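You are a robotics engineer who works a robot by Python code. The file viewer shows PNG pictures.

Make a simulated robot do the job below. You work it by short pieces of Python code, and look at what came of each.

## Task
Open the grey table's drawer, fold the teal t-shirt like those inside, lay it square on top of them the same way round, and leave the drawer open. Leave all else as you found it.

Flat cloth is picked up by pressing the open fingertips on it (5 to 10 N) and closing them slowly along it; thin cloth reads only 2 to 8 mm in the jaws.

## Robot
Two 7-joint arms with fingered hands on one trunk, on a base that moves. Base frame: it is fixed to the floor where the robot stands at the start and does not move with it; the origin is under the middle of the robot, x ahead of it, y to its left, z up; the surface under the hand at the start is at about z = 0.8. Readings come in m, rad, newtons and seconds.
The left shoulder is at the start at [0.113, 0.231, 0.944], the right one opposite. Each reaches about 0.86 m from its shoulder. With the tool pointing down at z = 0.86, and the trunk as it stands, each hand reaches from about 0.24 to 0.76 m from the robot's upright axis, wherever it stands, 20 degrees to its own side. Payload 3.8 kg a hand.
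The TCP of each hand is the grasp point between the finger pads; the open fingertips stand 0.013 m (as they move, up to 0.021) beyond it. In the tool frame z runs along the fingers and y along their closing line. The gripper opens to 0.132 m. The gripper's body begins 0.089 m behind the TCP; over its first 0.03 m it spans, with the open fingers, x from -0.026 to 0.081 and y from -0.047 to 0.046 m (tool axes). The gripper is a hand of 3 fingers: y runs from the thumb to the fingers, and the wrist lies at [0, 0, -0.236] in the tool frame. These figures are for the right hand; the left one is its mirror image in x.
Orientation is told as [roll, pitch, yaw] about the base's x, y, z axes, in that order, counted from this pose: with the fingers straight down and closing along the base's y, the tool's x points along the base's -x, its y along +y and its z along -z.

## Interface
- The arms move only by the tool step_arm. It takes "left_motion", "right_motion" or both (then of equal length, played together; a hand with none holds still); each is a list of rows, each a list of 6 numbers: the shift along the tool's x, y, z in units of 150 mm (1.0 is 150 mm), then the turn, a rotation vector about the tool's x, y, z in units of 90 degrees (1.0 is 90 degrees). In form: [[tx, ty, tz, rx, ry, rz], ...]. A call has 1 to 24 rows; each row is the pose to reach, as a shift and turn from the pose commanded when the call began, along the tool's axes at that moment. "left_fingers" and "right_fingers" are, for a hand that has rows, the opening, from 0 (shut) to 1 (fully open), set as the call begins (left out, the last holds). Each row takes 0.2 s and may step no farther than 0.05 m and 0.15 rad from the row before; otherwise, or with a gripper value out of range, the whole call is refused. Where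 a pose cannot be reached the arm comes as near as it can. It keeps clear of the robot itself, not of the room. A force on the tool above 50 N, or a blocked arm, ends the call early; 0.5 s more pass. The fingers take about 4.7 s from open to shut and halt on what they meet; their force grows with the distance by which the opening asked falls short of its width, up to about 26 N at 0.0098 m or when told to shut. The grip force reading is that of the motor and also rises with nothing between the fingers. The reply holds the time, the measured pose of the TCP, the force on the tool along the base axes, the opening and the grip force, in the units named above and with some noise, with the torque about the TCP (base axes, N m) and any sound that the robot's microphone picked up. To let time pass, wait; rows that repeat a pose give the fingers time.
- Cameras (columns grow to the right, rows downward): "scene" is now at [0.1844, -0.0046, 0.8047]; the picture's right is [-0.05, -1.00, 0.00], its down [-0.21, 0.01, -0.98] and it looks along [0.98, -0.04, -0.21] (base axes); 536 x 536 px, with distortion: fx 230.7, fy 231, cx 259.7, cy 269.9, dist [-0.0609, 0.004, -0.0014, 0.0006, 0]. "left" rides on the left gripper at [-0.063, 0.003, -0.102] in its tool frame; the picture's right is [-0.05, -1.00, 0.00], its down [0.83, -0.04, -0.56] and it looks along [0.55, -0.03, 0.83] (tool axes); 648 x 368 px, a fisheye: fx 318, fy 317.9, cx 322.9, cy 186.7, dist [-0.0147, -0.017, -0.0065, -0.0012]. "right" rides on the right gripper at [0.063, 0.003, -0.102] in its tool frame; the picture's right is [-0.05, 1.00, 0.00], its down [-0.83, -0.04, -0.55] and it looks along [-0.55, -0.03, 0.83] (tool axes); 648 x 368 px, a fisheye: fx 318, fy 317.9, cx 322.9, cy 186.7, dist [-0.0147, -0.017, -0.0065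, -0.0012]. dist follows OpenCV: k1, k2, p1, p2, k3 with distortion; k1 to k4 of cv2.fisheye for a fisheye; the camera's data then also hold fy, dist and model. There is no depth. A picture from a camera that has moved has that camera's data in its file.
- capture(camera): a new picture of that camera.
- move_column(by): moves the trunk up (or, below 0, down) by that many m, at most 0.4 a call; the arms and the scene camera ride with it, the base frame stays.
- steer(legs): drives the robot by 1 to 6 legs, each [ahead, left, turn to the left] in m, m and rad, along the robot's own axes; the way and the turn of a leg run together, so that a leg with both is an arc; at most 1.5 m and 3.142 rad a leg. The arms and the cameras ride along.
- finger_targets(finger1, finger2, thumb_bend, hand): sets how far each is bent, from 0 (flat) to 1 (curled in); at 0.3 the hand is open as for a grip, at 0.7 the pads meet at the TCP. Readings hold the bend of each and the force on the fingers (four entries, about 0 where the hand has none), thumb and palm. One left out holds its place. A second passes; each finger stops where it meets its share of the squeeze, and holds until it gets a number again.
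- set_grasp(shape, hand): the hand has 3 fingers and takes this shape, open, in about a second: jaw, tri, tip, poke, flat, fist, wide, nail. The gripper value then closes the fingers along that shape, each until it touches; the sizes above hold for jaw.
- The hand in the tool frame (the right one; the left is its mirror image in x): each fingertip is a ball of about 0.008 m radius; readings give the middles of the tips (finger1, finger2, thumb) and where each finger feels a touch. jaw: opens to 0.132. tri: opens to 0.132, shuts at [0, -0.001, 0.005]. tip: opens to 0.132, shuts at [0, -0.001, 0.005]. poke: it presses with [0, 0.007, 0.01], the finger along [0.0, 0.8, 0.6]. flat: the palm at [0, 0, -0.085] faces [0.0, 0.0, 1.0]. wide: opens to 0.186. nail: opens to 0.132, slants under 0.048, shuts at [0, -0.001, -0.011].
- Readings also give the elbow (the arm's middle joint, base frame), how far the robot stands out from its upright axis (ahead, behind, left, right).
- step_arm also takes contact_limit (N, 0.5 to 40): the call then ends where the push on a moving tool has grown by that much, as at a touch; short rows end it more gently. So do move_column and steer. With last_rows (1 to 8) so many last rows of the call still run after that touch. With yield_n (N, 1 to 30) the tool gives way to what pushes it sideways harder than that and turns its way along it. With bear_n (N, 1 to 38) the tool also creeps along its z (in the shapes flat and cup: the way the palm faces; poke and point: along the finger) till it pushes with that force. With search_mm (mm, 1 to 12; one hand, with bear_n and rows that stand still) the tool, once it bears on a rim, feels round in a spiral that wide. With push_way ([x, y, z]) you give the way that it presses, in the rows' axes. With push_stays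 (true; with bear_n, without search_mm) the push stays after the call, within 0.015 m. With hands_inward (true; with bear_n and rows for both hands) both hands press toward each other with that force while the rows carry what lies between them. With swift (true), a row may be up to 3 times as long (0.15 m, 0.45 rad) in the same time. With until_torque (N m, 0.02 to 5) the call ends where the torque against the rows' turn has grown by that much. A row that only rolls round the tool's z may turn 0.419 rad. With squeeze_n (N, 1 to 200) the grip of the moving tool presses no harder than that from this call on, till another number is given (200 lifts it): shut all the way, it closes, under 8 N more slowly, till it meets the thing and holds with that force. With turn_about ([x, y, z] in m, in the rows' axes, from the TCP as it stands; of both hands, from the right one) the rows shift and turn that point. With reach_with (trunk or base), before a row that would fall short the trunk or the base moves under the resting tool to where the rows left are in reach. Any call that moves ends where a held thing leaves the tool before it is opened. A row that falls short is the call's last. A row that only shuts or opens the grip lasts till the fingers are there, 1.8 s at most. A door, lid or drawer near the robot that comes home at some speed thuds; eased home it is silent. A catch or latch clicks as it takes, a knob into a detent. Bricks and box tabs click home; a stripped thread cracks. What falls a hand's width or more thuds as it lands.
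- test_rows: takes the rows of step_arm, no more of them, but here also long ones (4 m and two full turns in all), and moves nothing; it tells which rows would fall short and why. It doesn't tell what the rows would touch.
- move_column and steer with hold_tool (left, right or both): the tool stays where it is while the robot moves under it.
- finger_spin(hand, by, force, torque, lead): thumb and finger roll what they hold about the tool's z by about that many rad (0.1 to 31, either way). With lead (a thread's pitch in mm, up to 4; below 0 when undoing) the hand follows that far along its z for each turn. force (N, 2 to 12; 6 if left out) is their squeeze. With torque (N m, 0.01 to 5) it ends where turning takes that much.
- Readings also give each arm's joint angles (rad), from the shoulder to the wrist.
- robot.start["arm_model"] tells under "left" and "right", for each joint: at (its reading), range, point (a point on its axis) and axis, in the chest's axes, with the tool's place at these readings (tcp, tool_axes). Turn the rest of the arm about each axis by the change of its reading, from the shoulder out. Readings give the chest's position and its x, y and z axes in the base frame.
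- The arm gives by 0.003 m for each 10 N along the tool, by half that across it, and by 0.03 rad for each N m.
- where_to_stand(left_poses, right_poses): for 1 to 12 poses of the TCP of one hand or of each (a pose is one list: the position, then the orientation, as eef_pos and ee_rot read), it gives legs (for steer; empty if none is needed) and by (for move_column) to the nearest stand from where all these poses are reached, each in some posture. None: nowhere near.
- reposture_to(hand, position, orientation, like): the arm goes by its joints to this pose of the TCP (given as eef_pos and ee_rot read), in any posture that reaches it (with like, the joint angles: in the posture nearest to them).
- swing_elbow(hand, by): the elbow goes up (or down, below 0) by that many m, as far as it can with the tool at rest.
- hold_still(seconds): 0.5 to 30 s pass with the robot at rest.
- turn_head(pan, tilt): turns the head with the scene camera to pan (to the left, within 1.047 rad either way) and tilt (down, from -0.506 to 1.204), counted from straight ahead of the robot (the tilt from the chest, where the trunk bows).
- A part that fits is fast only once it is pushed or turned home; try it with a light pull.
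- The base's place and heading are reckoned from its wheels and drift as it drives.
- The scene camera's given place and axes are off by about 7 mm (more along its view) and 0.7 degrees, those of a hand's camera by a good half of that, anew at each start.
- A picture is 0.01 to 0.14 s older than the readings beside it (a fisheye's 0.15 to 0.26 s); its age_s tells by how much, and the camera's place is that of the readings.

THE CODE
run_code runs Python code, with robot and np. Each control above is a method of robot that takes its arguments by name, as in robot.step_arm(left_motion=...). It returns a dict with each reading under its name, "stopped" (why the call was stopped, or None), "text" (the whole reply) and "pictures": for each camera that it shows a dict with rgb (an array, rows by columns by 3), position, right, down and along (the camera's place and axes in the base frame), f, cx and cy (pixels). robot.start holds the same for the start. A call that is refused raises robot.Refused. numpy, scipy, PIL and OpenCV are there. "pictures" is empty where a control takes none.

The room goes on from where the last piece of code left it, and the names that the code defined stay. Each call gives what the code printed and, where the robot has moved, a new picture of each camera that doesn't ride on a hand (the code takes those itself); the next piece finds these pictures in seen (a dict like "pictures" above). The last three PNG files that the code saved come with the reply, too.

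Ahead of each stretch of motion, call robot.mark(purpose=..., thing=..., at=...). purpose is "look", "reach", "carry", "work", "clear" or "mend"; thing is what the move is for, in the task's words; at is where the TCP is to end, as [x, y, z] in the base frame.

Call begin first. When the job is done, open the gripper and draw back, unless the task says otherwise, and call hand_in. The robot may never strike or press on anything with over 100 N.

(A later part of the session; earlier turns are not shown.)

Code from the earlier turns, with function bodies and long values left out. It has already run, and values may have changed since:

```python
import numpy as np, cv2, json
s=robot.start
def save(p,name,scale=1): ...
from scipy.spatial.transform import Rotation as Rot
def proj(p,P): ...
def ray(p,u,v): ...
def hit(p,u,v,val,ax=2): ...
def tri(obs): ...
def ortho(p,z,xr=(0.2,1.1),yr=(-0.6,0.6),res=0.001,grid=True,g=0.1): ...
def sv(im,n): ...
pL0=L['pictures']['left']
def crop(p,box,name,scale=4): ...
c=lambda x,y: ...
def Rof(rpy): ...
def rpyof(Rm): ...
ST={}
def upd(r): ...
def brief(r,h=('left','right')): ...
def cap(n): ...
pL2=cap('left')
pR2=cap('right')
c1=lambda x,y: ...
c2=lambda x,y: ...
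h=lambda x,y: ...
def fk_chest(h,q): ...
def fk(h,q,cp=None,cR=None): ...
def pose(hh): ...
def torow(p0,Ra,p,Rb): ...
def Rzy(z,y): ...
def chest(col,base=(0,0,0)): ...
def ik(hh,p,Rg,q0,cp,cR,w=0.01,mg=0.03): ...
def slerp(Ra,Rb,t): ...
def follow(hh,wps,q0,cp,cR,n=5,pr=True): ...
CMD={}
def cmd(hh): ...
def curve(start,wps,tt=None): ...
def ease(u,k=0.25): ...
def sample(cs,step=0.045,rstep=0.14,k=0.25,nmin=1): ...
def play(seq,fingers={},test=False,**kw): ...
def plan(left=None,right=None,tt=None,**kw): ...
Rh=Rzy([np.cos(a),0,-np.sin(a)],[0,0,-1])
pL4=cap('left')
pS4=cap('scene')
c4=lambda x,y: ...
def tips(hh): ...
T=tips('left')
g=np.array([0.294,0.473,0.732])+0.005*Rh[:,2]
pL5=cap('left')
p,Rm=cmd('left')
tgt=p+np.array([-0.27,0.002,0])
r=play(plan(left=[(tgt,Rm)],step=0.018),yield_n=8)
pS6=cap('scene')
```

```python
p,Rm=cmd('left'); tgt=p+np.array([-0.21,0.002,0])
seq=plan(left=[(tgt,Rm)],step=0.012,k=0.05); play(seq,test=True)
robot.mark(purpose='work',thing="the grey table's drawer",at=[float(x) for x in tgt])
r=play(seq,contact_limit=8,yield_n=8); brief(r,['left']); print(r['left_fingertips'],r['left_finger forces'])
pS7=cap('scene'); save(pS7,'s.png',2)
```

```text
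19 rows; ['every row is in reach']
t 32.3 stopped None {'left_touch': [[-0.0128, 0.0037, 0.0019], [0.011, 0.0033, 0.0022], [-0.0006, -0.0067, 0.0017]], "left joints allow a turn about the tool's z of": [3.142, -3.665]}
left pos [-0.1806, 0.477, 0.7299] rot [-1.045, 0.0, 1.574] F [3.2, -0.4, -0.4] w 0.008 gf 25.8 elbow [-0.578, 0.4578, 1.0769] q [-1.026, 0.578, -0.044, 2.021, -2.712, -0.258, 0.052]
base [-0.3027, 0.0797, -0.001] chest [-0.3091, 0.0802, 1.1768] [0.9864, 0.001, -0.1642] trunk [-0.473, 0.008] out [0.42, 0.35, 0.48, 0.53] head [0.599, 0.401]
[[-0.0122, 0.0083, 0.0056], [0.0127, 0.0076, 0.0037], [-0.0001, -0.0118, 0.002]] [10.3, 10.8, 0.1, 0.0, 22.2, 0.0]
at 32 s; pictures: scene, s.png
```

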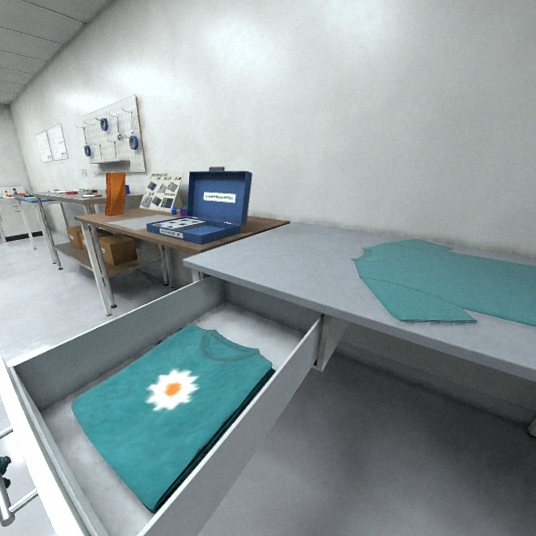

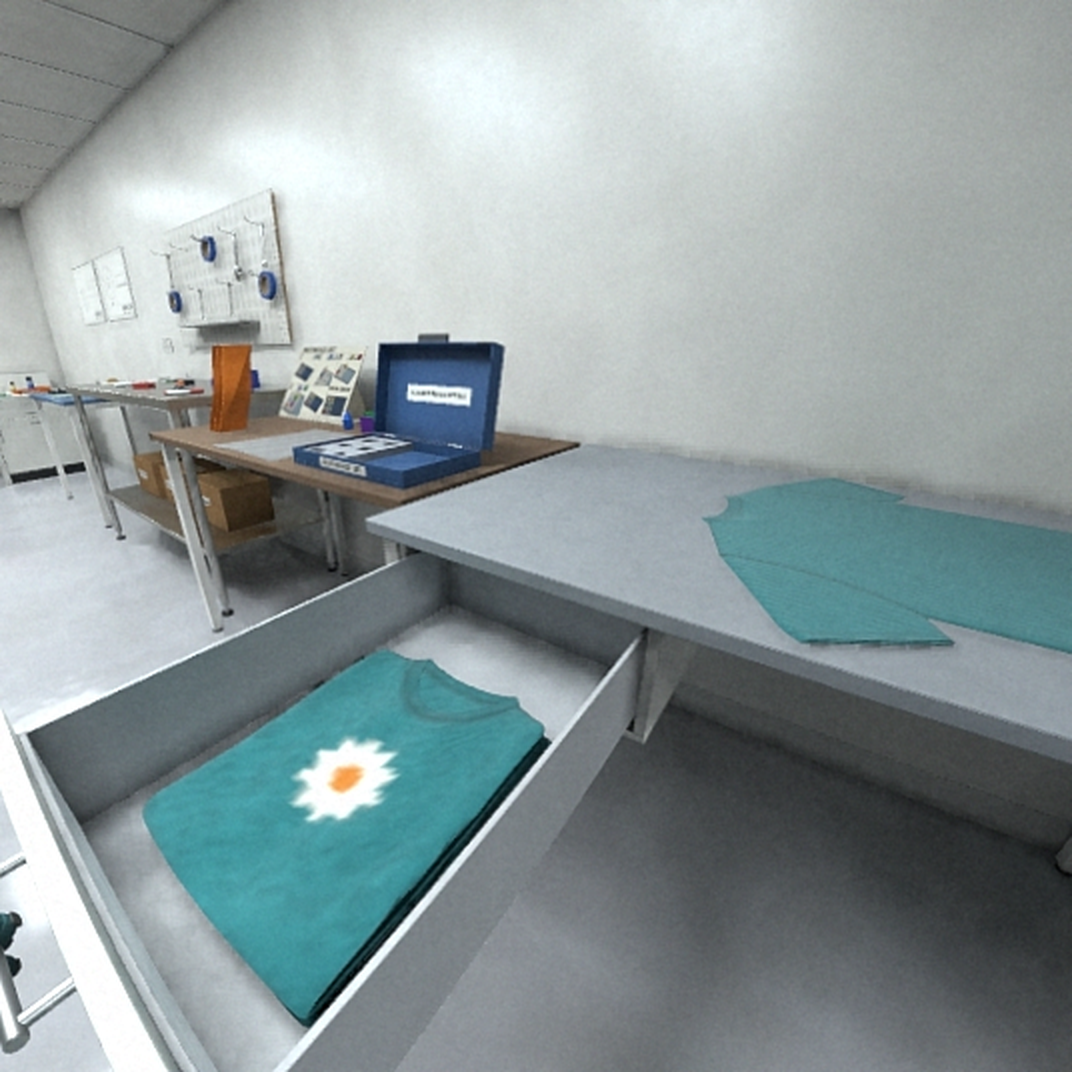

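```python
crop(pS7,(50,290,300,536),'c7.png',4); crop(pS6,(130,260,330,420),'c6.png',5)
pS6s=dict(pS6); pS6s['position']=np.array(pS6['position'])+np.array([-0.2096,0.0013,0])
print('daisy',tri([(pS6s,*h(475,672)),(pS7,*h(346,777))]))
print('farL',tri([(pS6s,*h(474,593)),(pS7,*h(386,650))]))
print('floor back L',hit(pS7,*h(447,604),0.665,1),'floor front L',hit(pS7,*h(78,822),0.665,1), 'rim',hit(pS7,*h(25,730),0.665,1))
```

```text
daisy (array([0.06400653, 0.47439636, 0.65571327]), [array([-0. , -0.1]), array([0. , 0.2])])
farL (array([0.24856539, 0.62824537, 0.64234495]), [array([0.2, 0.2]), array([-0.2, -0.3])])
floor back L [0.42375642 0.665      0.62376681] floor front L [-0.1302877   0.665       0.63506726] rim [-0.12876062  0.665       0.75833229]
at 32 s; pictures: c7.png, c6.png
```

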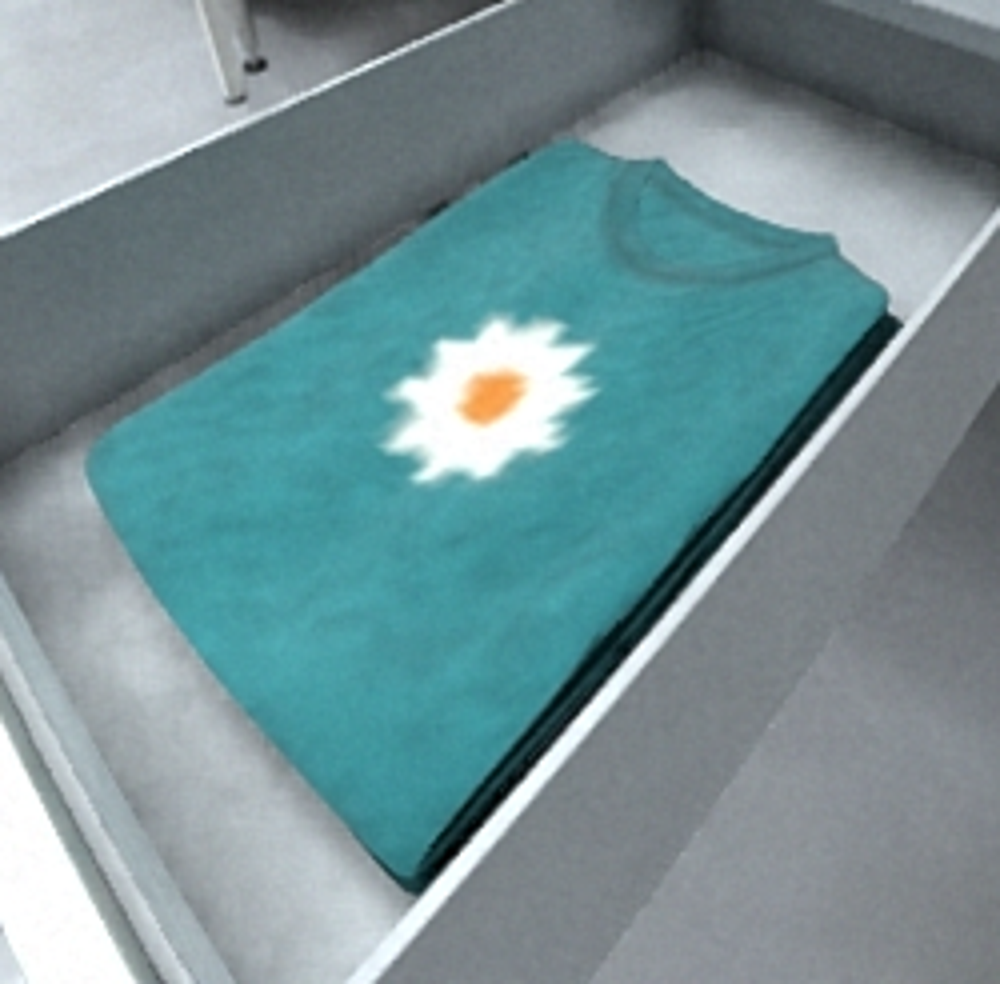

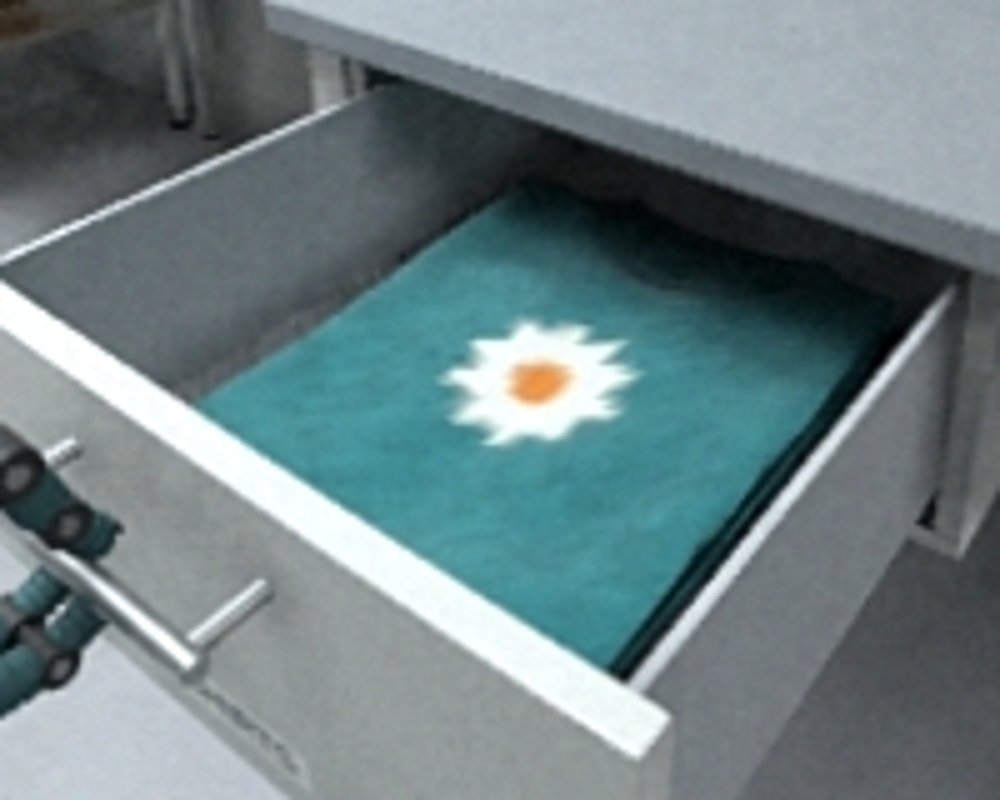

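```python
p,Rm=cmd('left'); Rdn=Rof([0,0,0])
w1=p-0.045*Rm[:,2]
wps=[(w1,Rm),(w1+np.array([0.0,0,0.09]),slerp(Rm,Rdn,0.1)),(np.array([-0.05,0.50,0.97]),slerp(Rm,Rdn,0.55)),(np.array([0.24,0.46,1.02]),Rdn)]
seq=plan(left=wps,k=0.2); play(seq,test=True)
o=follow('left',wps,ST['left_joint angles'],None,None)
```

```text
22 rows; ['left hand would fall short: row 8, 9, 10, 11, 12, 13, 14, 15, 16, 17, 18, 19, 20, 21, 22 (row 8: joint 1, 4 at its end (1 is at the shoulder); short by 0.01 m and 0.035 rad; another posture of the arm reaches the last pose; with reach_with the robot looks for a place from which the rows are in reach)']
[-0.22   0.477  0.752] q [-1.12  0.85 -0.23  2.05 -2.15 -0.54 -0.41] err 0.000 0.000 max 0.000 0.000 elbow [-0.56  0.52  1.14]
[-0.22   0.477  0.842] q [-1.12  1.68 -0.64  2.36 -1.63 -1.17 -0.75] err 0.000 0.000 max 0.000 0.000 elbow [-0.36  0.64  1.24]
[-0.05  0.5   0.97] q [ 0.47  2.54 -1.21  2.46 -2.83 -0.22  0.82] err 0.009 0.030 max 0.010 0.060 elbow [-0.31  0.53  1.42]
[0.24 0.46 1.02] q [-0.61  2.54  0.07  1.58 -2.83 -0.61  0.76] err 0.039 0.617 max 0.039 0.617 elbow [-0.13  0.52  1.37]
at 32 s; pictures: scene
```

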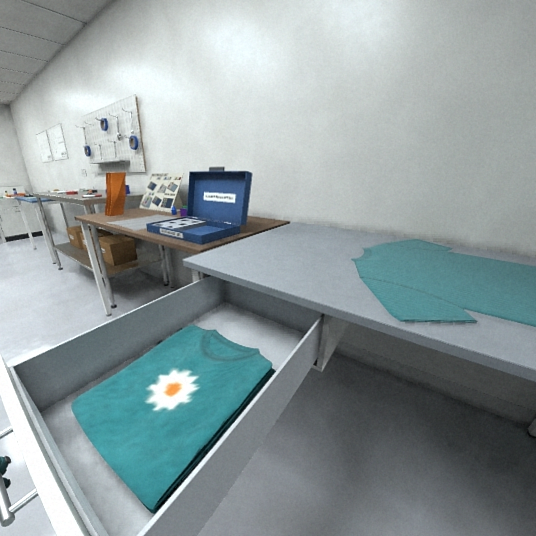

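```python
def Rtilt(al,up=-1):
    a=np.radians(al); return Rzy([np.cos(a),0,-np.sin(a)],[up*np.sin(a),0,up*np.cos(a)])
p,Rm=cmd('left'); w1=p-0.035*Rm[:,2]
cands={}
for nm,yo,al,Rend in[('a',0.0,10,Rof([0,0,0])),('b',0.06,15,Rof([0,0,0])),('c',0.06,15,Rof([0,0,-0.8])),('d',0.1,25,Rof([0,0,0])),('e',0.04,5,Rof([0,0,0]))]:
    wps=[(w1,Rm),(np.array([-0.205,0.477+yo*0.7,0.86]),Rtilt(al)),(np.array([-0.10,0.477+yo,0.90]),Rtilt(al+5)),(np.array([0.10,0.477+yo*0.5,0.93]),slerp(Rtilt(30),Rend,0.25)),(np.array([0.22,0.45,0.98]),Rend)]
    cands[nm]=wps; print(nm); play(plan(left=wps,k=0.15),test=True)
crop(pL2,(430,100,648,368),'c1.png',4); crop(pR2,(0,0,230,200),'c2.png',4)
print('door knob', hit(pR2,*h(91,117),1.0), hit(pR2,*h(91,117),0.8), hit(pR2,*h(91,117),0.4))
for n,(u,v) in dict(a=(960,300),b=(880,525),c=(895,515)).items(): print(n,hit(pL2,*h(u,v),0))
print(hit(pR2,*h(385,45),0),hit(pR2,*h(375,2),0),hit(pR2,*h(400,45),0))
```

```text
a
30 rows; ['left hand would fall short: row 23, 24 (row 23: joint 1, 2 at its end (1 is at the shoulder); short by 0.003 m and 0.052 rad; another posture of the arm reaches the last pose; with reach_with the robot looks for a place from which the rows are in reach)']
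b
30 rows; ['every row is in reach']
c
36 rows; ['left hand would fall short: row 17, 18, 19, 20, 21, 22, 23, 24 (row 17: joint 2, 5 at its end (1 is at the shoulder); short by 0.009 m and 0.105 rad; another posture of the arm reaches the last pose; with reach_with the robot looks for a place from which the rows are in reach)']
d
30 rows; ['every row is in reach']
e
31 rows; ['left hand would fall short: row 23, 24 (row 23: joint 1, 2 at its end (1 is at the shoulder); short by 0.003 m and 0.052 rad; another posture of the arm reaches the last pose; with reach_with the robot looks for a place from which the rows are in reach)']
door knob [ 0.29872267 -0.5966284   1.        ] [ 0.28829728 -0.83093932  0.8       ] [ 0.26744649 -1.29956115  0.4       ]
a [-0.04912927 -0.70806987  0.        ]
b [-0.88311848 -0.70699066  0.        ]
c [-0.8364018  -0.74737903  0.        ]
[ 0.34141651 -0.76948395  0.        ] [ 0.23954935 -0.77969135  0.        ] [ 0.34865678 -0.73520278  0.        ]
at 32 s; pictures: scene, c1.png, c2.png
```

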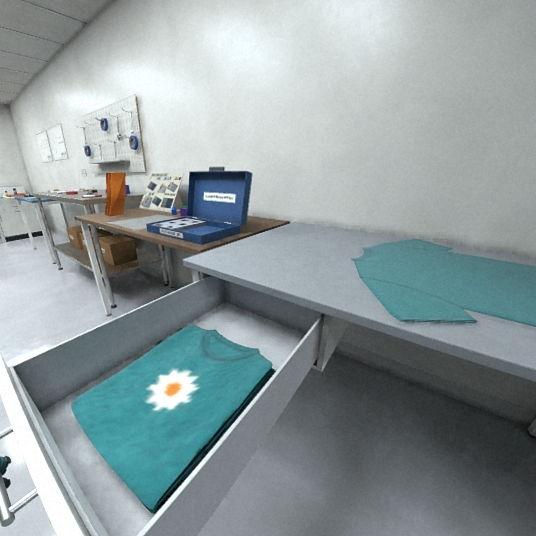

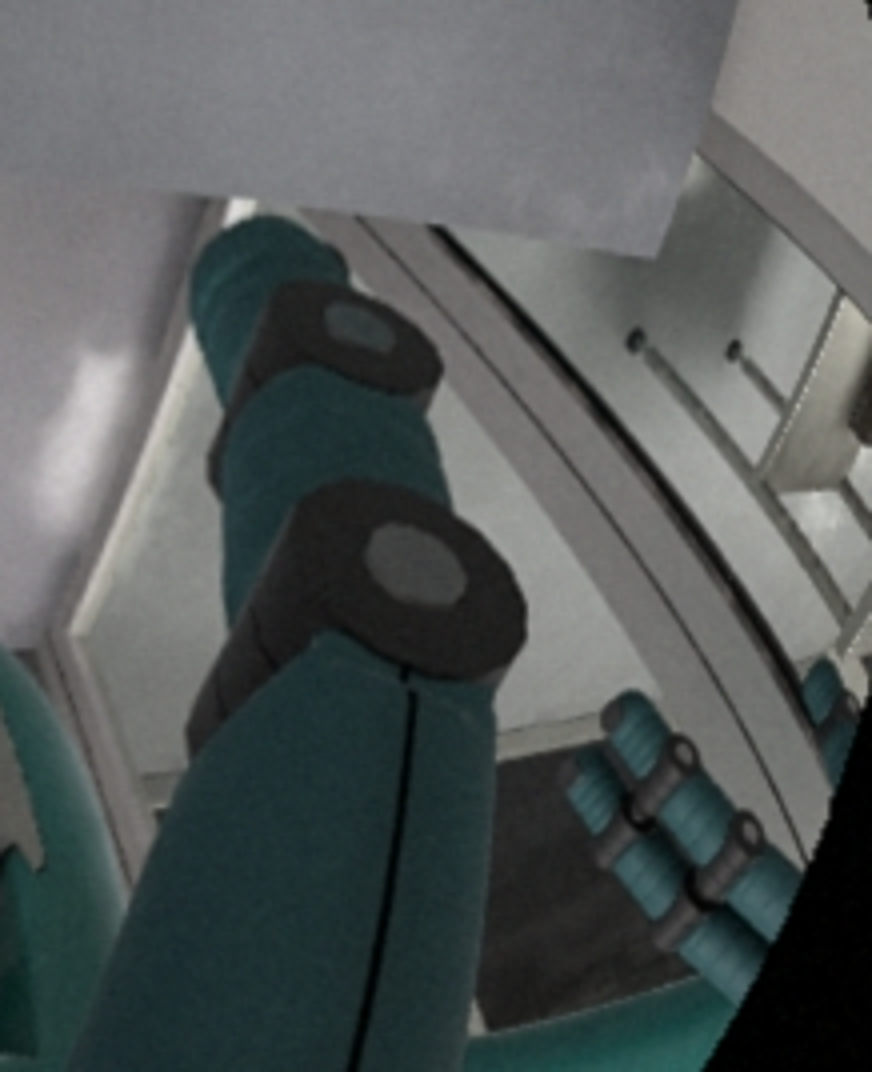

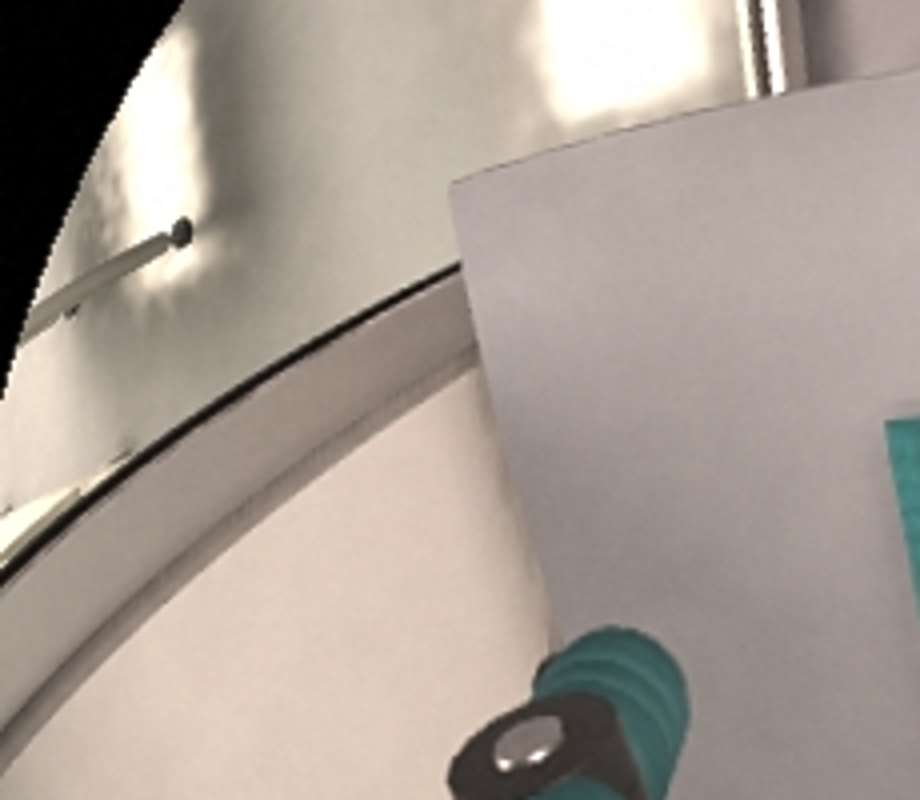

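```python
robot.mark(purpose='clear',thing="the grey table's drawer",at=[0.22,0.45,0.98])
r=play({'left':[cmd('left')]},fingers={'left':0.25}); print(r['left_grip_width'],r['left_wrist_force'])
r=play(plan(left=cands['b'],k=0.15),fingers={'left':0.42}); brief(r,['left'])
pL8=cap('left'); pS8=cap('scene'); save(pL8,'l.png',2)
sv(ortho(pL8,0.655,xr=(-0.2,0.4),yr=(0.2,0.75),res=0.0006,g=0.05),'oL.png')
sv(ortho(pS8,0.655,xr=(-0.2,0.4),yr=(0.2,0.75),res=0.0006,g=0.05),'oS.png')
```

```text
0.0344 [0.3, -0.7, -0.7]
t 40.3 stopped None {'left hand out of reach, approached as far as the arm can': 'row 14 (row 14: joint 1, 2 at its end (1 is at the shoulder); short by 0.003 m and 0.035 rad)', "left joints allow a turn about the tool's z of": [1.745, -4.189]}
left pos [0.2148, 0.4512, 0.9794] rot [-0.028, -0.033, 0.035] F [0.1, 0.0, -0.1] w 0.0556 gf 0.0 elbow [-0.075, 0.5179, 1.2959] q [-1.155, 2.56, 1.084, 1.283, -1.021, 1.21, -1.241]
base [-0.3028, 0.0797, -0.001] chest [-0.3097, 0.0801, 1.1772] [0.9868, 0.001, -0.1618] trunk [-0.473, 0.008] out [0.6, 0.28, 0.51, 0.53] head [0.599, 0.401]
at 40 s; pictures: scene, l.png, oL.png, oS.png
```

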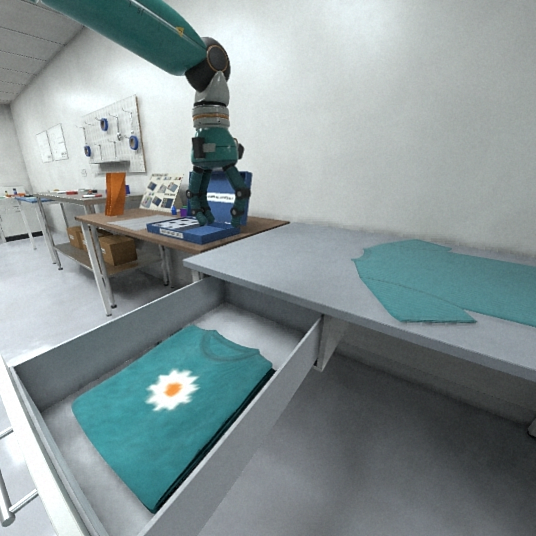

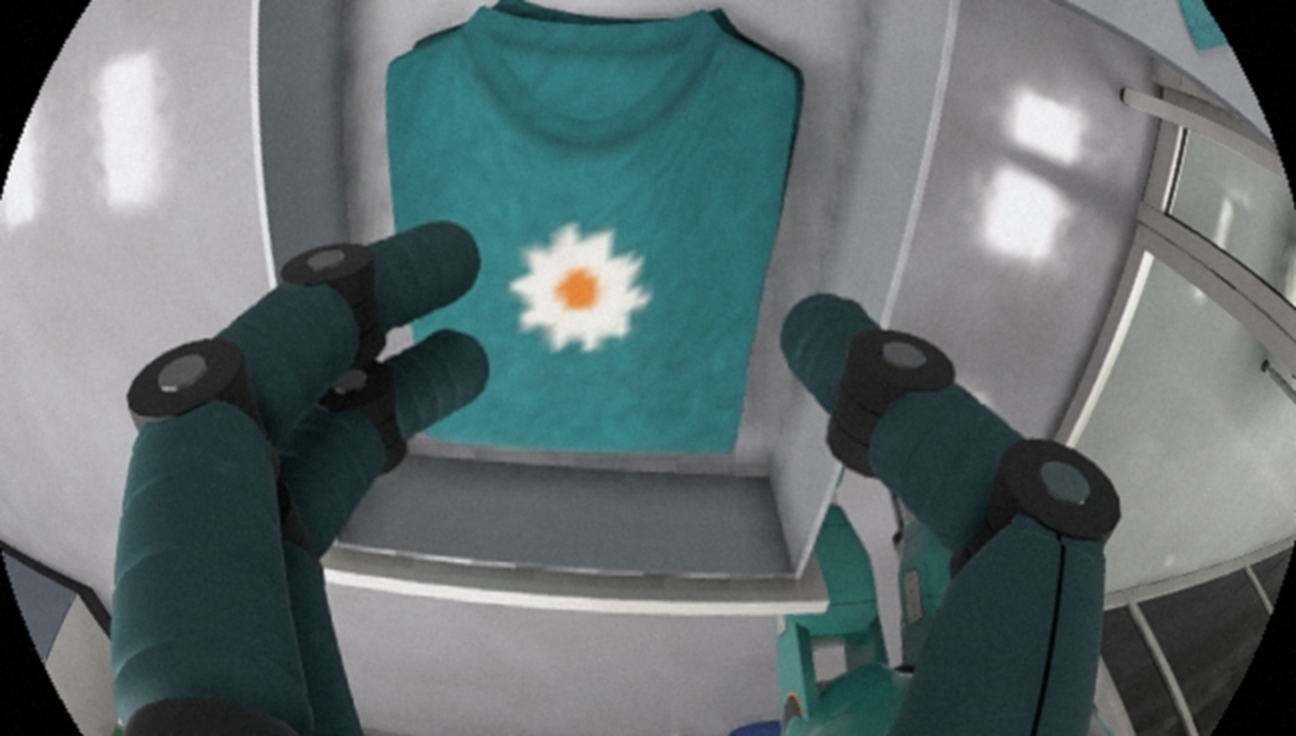

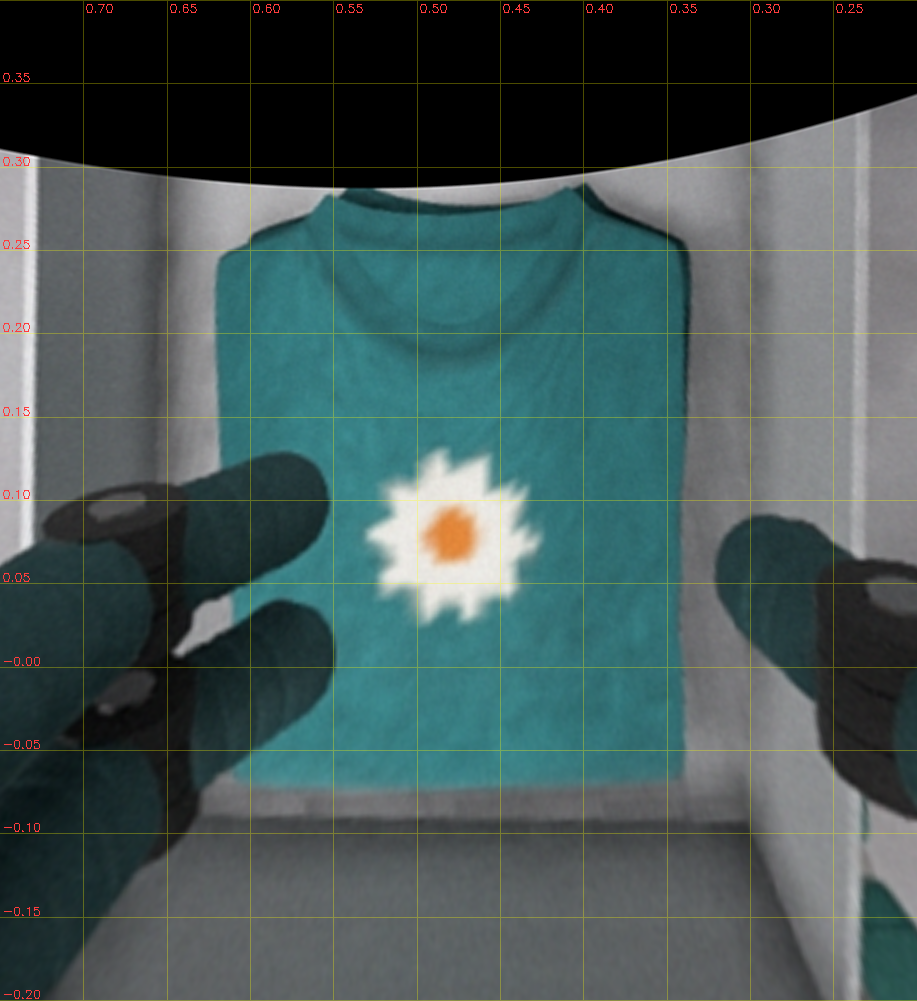

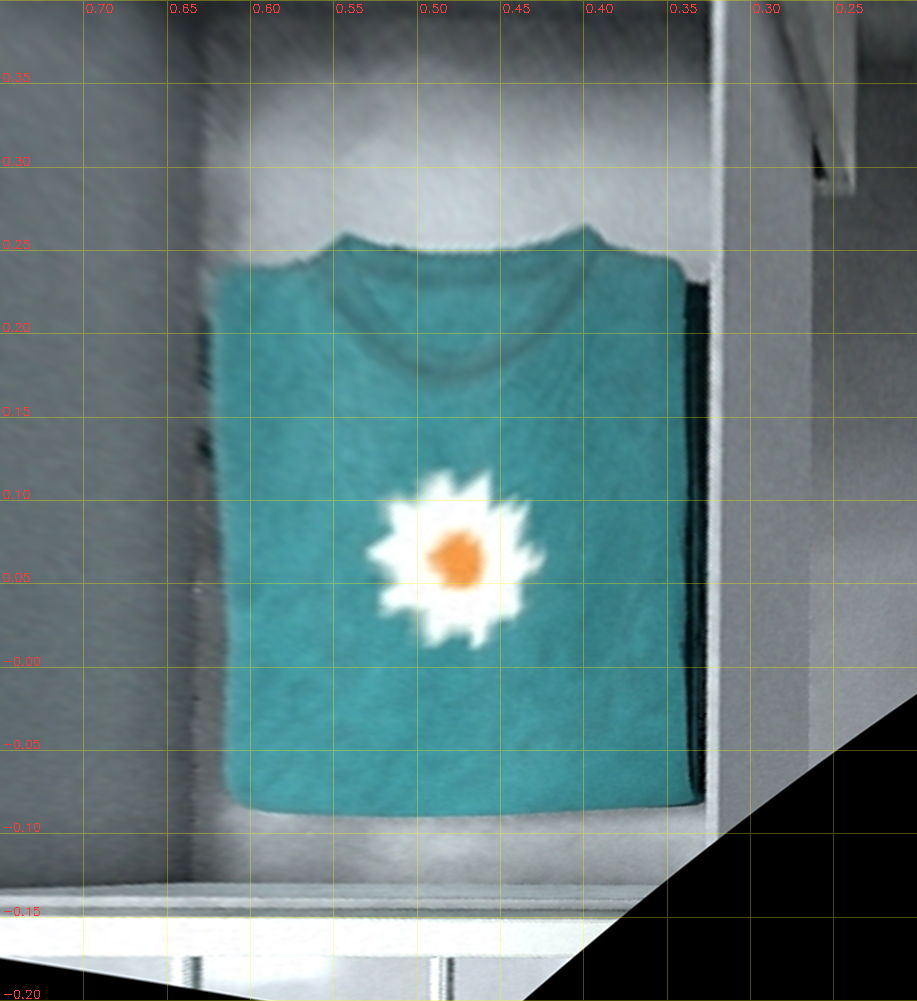

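```python
crop(pL8,(370,220,490,368),'c1.png',6); crop(pL2,(270,120,470,368),'c2.png',4); crop(pL0,(260,210,480,368),'c3.png',5)
```

```text
at 40 s; pictures: c1.png, c2.png, c3.png
```

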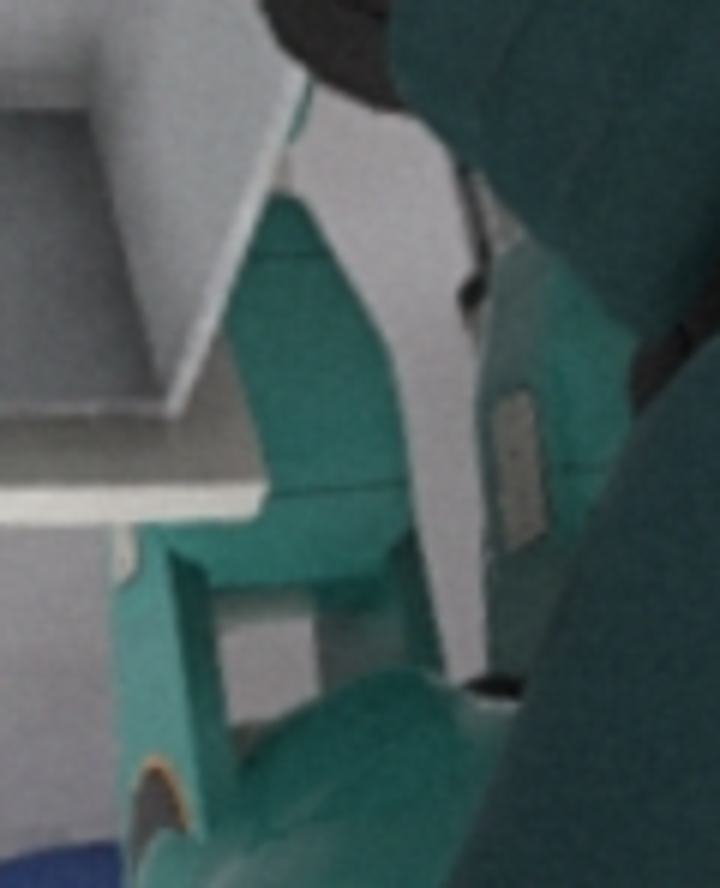

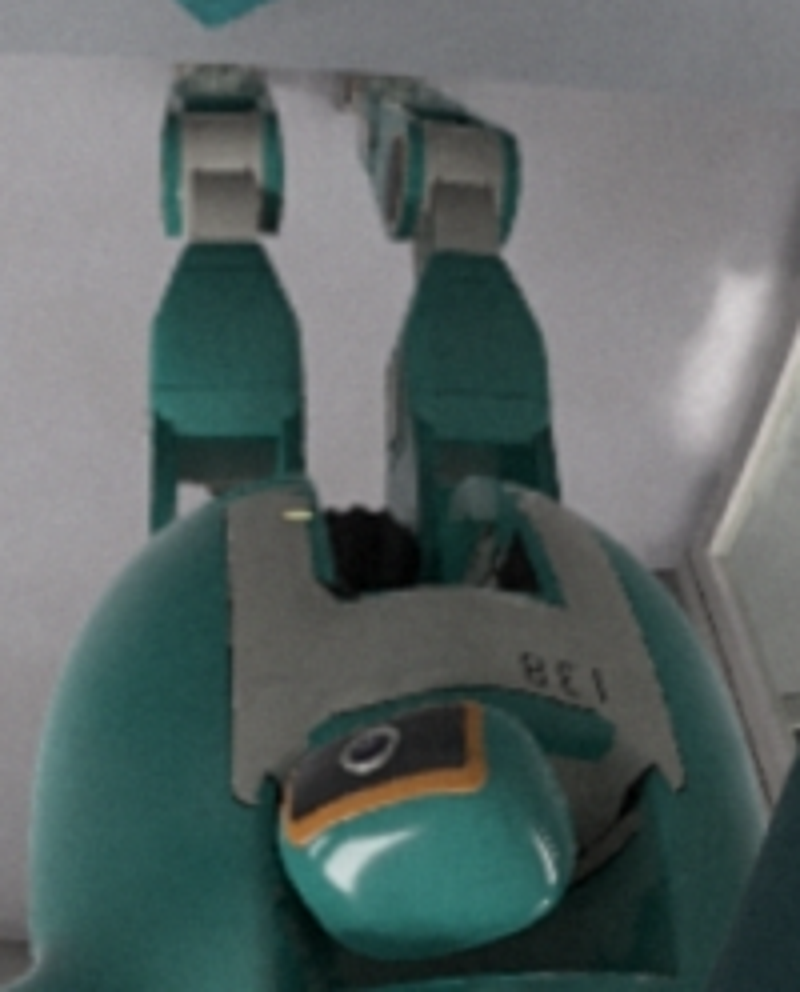

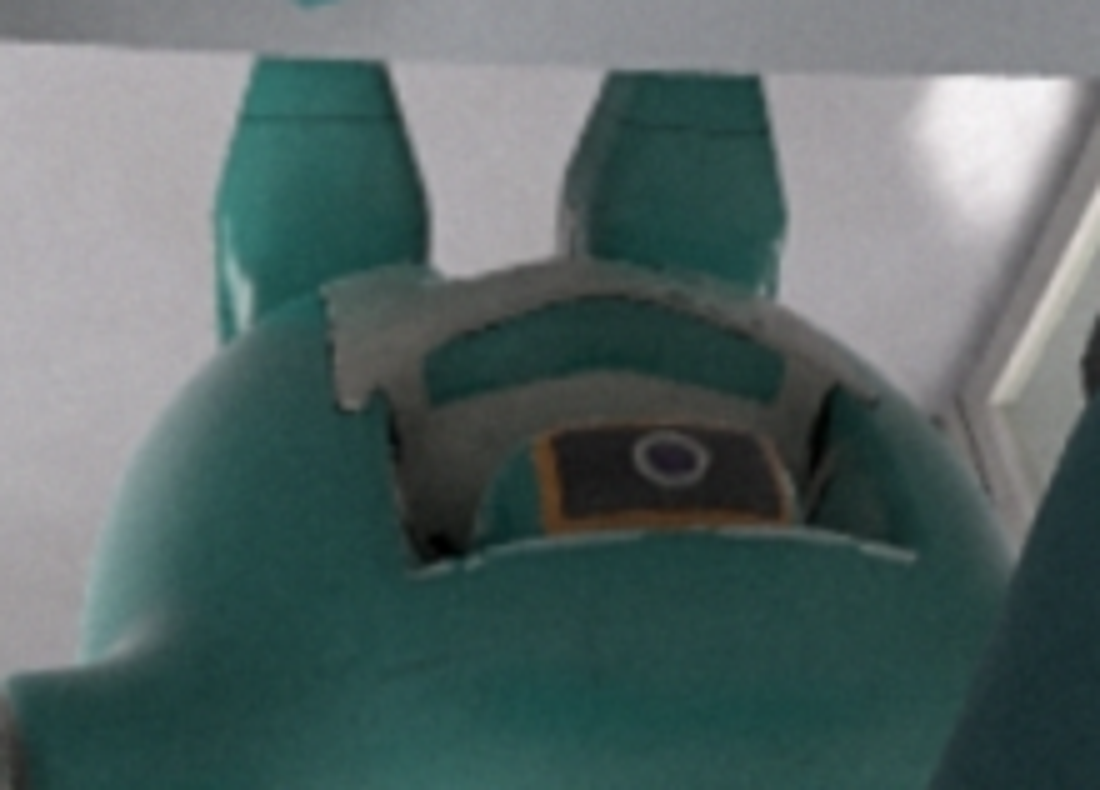

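```python
def shifted(p,d):
    q=dict(p); q['position']=np.array(p['position'])+np.array(d); return q
A=shifted(pL8,[0.3028,-0.0797,0]); B=shifted(pL2,[0.0008,-0.0026,0])
a_=lambda x,y:(370+x/6-0.42,220+y/6-0.42); b_=lambda x,y:(270+x/4-0.375,120+y/4-0.375)
for n,u,v in[('knee seam',(330,255),(268,271)),('thigh seam',(410,483),(298,388)),('window',(205,585),(175,437)),('window2',(378,578),(280,437)),('belly',(440,675),(300,478))]:
    X,e=tri([(A,*a_(*u)),(B,*b_(*v))]); print(n,np.round(X,3),e)
# chest-frame triangulation between the two trunk heights
def inchest(p,cp,cR):
    q=dict(p); q['position']=cR.T@(np.array(p['position'])-cp)
    for k in('right','down','along'): q[k]=cR.T@np.array(p[k])
    return q
C0=inchest(pL0,np.array(s['chest position']),np.array(s['chest axes']).T)
cR2=np.array([[0.9864,0,-0.1646],[0,1,0],[0.1646,0,0.9864]]).T; cp2=np.array([-0.0083,0.0002,1.1768])
C2=inchest(pL2,cp2,cR2); c_=lambda x,y:(260+x/5-0.4,210+y/5-0.4)
for n,u,v in[('plateL',(345,407),(240,803)),('plateR',(878,402),(683,788)),('slotL',(428,405),(308,745)),('slotR',(780,400),(610,760))]:
    X,e=tri([(C0,*c_(*u)),(C2,*b_(*v))]); print(n,np.round(X,3),e,np.round(cp2+cR2@X,3))
for y in(0.07,): print(hit(pL2,*b_(228,510),0.085,1))
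```

```text
knee seam [0.057 0.066 0.562] [array([ 0.6, -0.9]), array([-0.5,  0.7])]
thigh seam [0.022 0.046 0.657] [array([ 0.7, -0.9]), array([-0.6,  0.8])]
window [-0.005  0.131  0.682] [array([ 0.6, -0.7]), array([-0.5,  0.5])]
window2 [-0.001  0.058  0.685] [array([ 1. , -1.4]), array([-0.9,  1.1])]
belly [0.008 0.049 0.738] [array([ 1.5, -1.9]), array([-1.3,  1.6])]
plateL [ 0.16   0.1   -0.084] [array([0.3, 0. ]), array([-0.4, -0.1])] [0.136 0.1   1.067]
plateR [ 0.16  -0.094 -0.085] [array([ 0.2, -0. ]), array([-0.2, -0. ])] [ 0.135 -0.094  1.066]
slotL [ 0.149  0.067 -0.13 ] [array([-0.2,  0.1]), array([ 0.2, -0.1])] [0.117 0.067 1.024]
slotR [ 0.155 -0.065 -0.11 ] [array([ 0.8, -0.1]), array([-0.9, -0. ])] [ 0.127 -0.065  1.043]
[-0.17468231  0.085       0.58062538]
at 40 s; pictures: none, as the robot has not moved
```

```python
def Ry(deg): return Rot.from_euler('y',deg,degrees=True).as_matrix()
def Rx(deg): return Rot.from_euler('x',deg,degrees=True).as_matrix()
def Rz(deg): return Rot.from_euler('z',deg,degrees=True).as_matrix()
R90=Rof([0,0,np.pi/2]); Rm90=Rof([0,0,-np.pi/2])
print((Ry(45)@R90)[:,2])
qL=[1.5,1.0,-1.0,1.5,-1.3,1.6,0.77]; qR=list(ST['right_joint angles']); print(qR)
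for Rg,nm in((R90,'+90'),(Rm90,'-90')):
  print('=====',nm)
  for hh,q,x0,y0,xe in(('left',qL,0.40,0.12,0.54),('right',qR,0.505,-0.38,0.44)):
    cp,cR=chest(0.25,(-0.05,-0.02,0))
    q,_,_=ik(hh,np.array([x0,y0,0.93]),Rg,np.array(q),cp,cR); print(hh,np.round(q,2))
    o=follow(hh,[([x0,y0,0.812],Rg),([x0-0.215,y0+0.03,0.82],Rg),([0.38,y0+0.03,0.96 if hh=='left' else 0.87],Ry(15)@Rg),([xe-0.05,y0+0.03,0.92 if hh=='left' else 0.86],Ry(20)@Rg)],q,cp,cR)
    q=o[-1][0]
    cp,cR=chest(0.25,(0.23,-0.02,0))
    o=follow(hh,[([xe-0.05,y0+0.03,0.92 if hh=='left' else 0.86],Ry(20)@Rg),([xe,y0+0.03,0.835],Ry(55)@Rg),([0.85 if hh=='left' else 0.74,y0+0.03,0.812],Rg)],q,cp,cR)
```

```text
[-0.70710678  0.         -0.70710678]
[1.868, 1.285, -0.922, 1.822, 2.059, -2.007, -0.442]
===== +90
left [ 1.45  0.93 -1.18  1.82 -1.62  1.56  1.19]
[0.4   0.12  0.812] q [ 1.32  0.85 -1.34  1.73 -1.8   1.36  1.17] err 0.000 0.000 max 0.000 0.000 elbow [0.26 0.37 1.12]
[0.185 0.15  0.82 ] q [ 0.53  0.78 -0.75  2.48 -2.23  1.98  1.37] err 0.002 0.011 max 0.002 0.011 elbow [0.11 0.42 0.96]
[0.38 0.15 0.96] q [ 1.26  0.82 -0.8   1.66 -1.56  1.98  1.07] err 0.000 0.000 max 0.000 0.000 elbow [0.26 0.38 1.12]
[0.49 0.15 0.92] q [ 1.5   0.57 -1.08  0.83 -1.58  1.87  0.57] err 0.000 0.000 max 0.000 0.000 elbow [0.3  0.28 1.15]
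[0.49 0.15 0.92] q [ 1.25  1.09 -1.1   2.26 -1.37  1.63  1.43] err 0.000 0.000 max 0.000 0.000 elbow [0.5  0.44 1.15]
[0.54  0.15  0.835] q [ 1.22  0.73 -1.34  1.35 -1.1   1.87  0.89] err 0.000 0.000 max 0.000 0.000 elbow [0.54 0.35 1.07]
[0.85  0.15  0.812] q [ 1.49  0.49 -1.41  0.67 -1.54  1.31  0.48] err 0.000 0.000 max 0.000 0.000 elbow [0.58 0.26 1.12]
right [ 1.41  1.14 -1.21  1.27  1.6  -1.5  -2.71]
[ 0.505 -0.38   0.812] q [ 1.26  1.02 -1.27  1.15  1.54 -1.29 -2.75] err 0.000 0.000 max 0.000 0.000 elbow [ 0.23 -0.46  1.13]
[ 0.29 -0.35  0.82] q [ 1.06  1.5  -1.31  2.16  1.34 -1.15 -2.17] err 0.000 0.000 max 0.000 0.000 elbow [ 0.11 -0.56  1.18]
[ 0.38 -0.35  0.87] q [ 1.29  1.23 -1.28  1.6   1.7  -1.53 -2.5 ] err 0.000 0.000 max 0.000 0.000 elbow [ 0.2  -0.5   1.17]
[ 0.39 -0.35  0.86] q [ 1.32  1.14 -1.33  1.44  1.75 -1.59 -2.58] err 0.000 0.000 max 0.000 0.000 elbow [ 0.22 -0.48  1.16]
[ 0.39 -0.35  0.86] q [ 0.23  1.54 -0.43  2.48  1.54 -1.55 -2.15] err 0.000 0.001 max 0.000 0.001 elbow [ 0.3  -0.58  1.15]
[ 0.44  -0.35   0.835] q [ 0.76  1.16 -0.98  1.77  1.84 -1.98 -2.34] err 0.000 0.000 max 0.000 0.000 elbow [ 0.41 -0.52  1.07]
[ 0.74  -0.35   0.812] q [ 1.05  1.05 -0.97  1.44  1.33 -1.43 -2.57] err 0.000 0.000 max 0.000 0.000 elbow [ 0.48 -0.49  1.1 ]
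===== -90
left [ 1.48  0.94 -1.22  1.82 -1.61  1.54 -1.95]
[0.4   0.12  0.812] q [ 1.34  0.85 -1.37  1.73 -1.78  1.34 -1.97] err 0.000 0.000 max 0.000 0.000 elbow [0.26 0.37 1.12]
[0.185 0.15  0.82 ] q [ 0.54  0.78 -0.75  2.48 -2.23  1.98 -1.78] err 0.002 0.010 max 0.002 0.010 elbow [0.11 0.42 0.96]
[0.38 0.15 0.96] q [ 1.26  0.82 -0.81  1.66 -1.56  1.98 -2.07] err 0.000 0.000 max 0.000 0.000 elbow [0.26 0.38 1.12]
[0.49 0.15 0.92] q [ 1.5   0.57 -1.08  0.83 -1.58  1.87 -2.57] err 0.000 0.000 max 0.000 0.000 elbow [0.3  0.28 1.15]
[0.49 0.15 0.92] q [ 1.25  1.09 -1.1   2.26 -1.37  1.63 -1.71] err 0.000 0.000 max 0.000 0.000 elbow [0.5  0.44 1.14]
[0.54  0.15  0.835] q [ 1.21  0.73 -1.33  1.35 -1.11  1.88 -2.25] err 0.000 0.000 max 0.000 0.000 elbow [0.54 0.35 1.07]
[0.85  0.15  0.812] q [ 1.48  0.49 -1.4   0.67 -1.56  1.32 -2.67] err 0.000 0.000 max 0.000 0.000 elbow [0.58 0.26 1.12]
right [ 1.43  1.14 -1.24  1.27  1.62 -1.49  0.43]
[ 0.505 -0.38   0.812] q [ 1.27  1.02 -1.29  1.15  1.55 -1.28  0.39] err 0.000 0.000 max 0.000 0.000 elbow [ 0.23 -0.46  1.13]
[ 0.29 -0.35  0.82] q [ 1.08  1.5  -1.33  2.16  1.34 -1.15  0.97] err 0.000 0.000 max 0.000 0.000 elbow [ 0.11 -0.56  1.19]
[ 0.38 -0.35  0.87] q [ 1.3   1.23 -1.3   1.6   1.71 -1.53  0.64] err 0.000 0.000 max 0.000 0.000 elbow [ 0.2  -0.5   1.17]
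[ 0.39 -0.35  0.86] q [ 1.34  1.14 -1.35  1.44  1.76 -1.58  0.56] err 0.000 0.000 max 0.000 0.000 elbow [ 0.22 -0.48  1.16]
[ 0.39 -0.35  0.86] q [ 0.22  1.54 -0.43  2.48  1.54 -1.55  0.99] err 0.000 0.001 max 0.000 0.001 elbow [ 0.3  -0.58  1.15]
[ 0.44  -0.35   0.835] q [ 0.76  1.16 -0.98  1.77  1.84 -1.98  0.8 ] err 0.000 0.000 max 0.000 0.000 elbow [ 0.41 -0.52  1.07]
[ 0.74  -0.35   0.812] q [ 1.05  1.05 -0.97  1.44  1.33 -1.43  0.57] err 0.000 0.000 max 0.000 0.000 elbow [ 0.48 -0.49  1.1 ]
at 40 s; pictures: none, as the robot has not moved
```

```python
robot.mark(purpose='reach',thing='the teal t-shirt',at=[0.177,0.20,0.96])
r=upd(robot.reposture_to(hand='left',position=[0.177,0.20,0.96],orientation=[0,0,np.pi/2],like=[1.45,0.9,-1.15,1.6,-1.55,1.6,1.1])); CMD.clear(); brief(r,['left'])
robot.mark(purpose='reach',thing='the teal t-shirt',at=[0.40,0.12,0.96])
r=upd(robot.steer(legs=[[0.222,-0.08,0.0]])); CMD.clear(); brief(r)
pL9=cap('left'); pR9=cap('right'); pS9=cap('scene'); save(pL9,'l.png',2); save(pR9,'r.png',2)
```

```text
t 46.1 stopped None {}
left pos [0.1769, 0.1999, 0.9596] rot [0.002, -0.003, 1.573] F [-0.1, 0.2, 0.0] w 0.0556 gf 0.2 elbow [0.025, 0.4561, 1.179] q [1.513, 0.843, -1.145, 1.67, -1.599, 1.634, 1.136]
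base [-0.3028, 0.0797, -0.001] chest [-0.3098, 0.0801, 1.1772] [0.9869, 0.001, -0.1615] trunk [-0.473, 0.008] out [0.55, 0.28, 0.44, 0.53] head [0.599, 0.401]
t 48.5 stopped None {}
left pos [0.3921, 0.127, 0.9602] rot [0.002, -0.002, 1.583] F [-0.1, 0.1, -0.1] w 0.0556 gf 0.1 elbow [0.2379, 0.381, 1.1791] q [1.513, 0.843, -1.145, 1.67, -1.599, 1.634, 1.134]
right pos [0.2975, -0.2235, 1.2166] rot [0.005, -0.014, 0.009] F [-0.4, -0.1, 0.0] w 0.132 gf 0.1 elbow [0.1619, -0.4531, 1.312] q [1.869, 1.285, -0.923, 1.822, 2.059, -2.007, -0.443]
base [-0.0803, 0.0008, 0.01] chest [-0.0932, 0.0015, 1.1772] [0.9869, 0.0134, -0.1607] trunk [-0.474, 0.008] out [0.55, 0.28, 0.44, 0.53] head [0.599, 0.401]
at 48 s; pictures: scene, l.png, r.png
```

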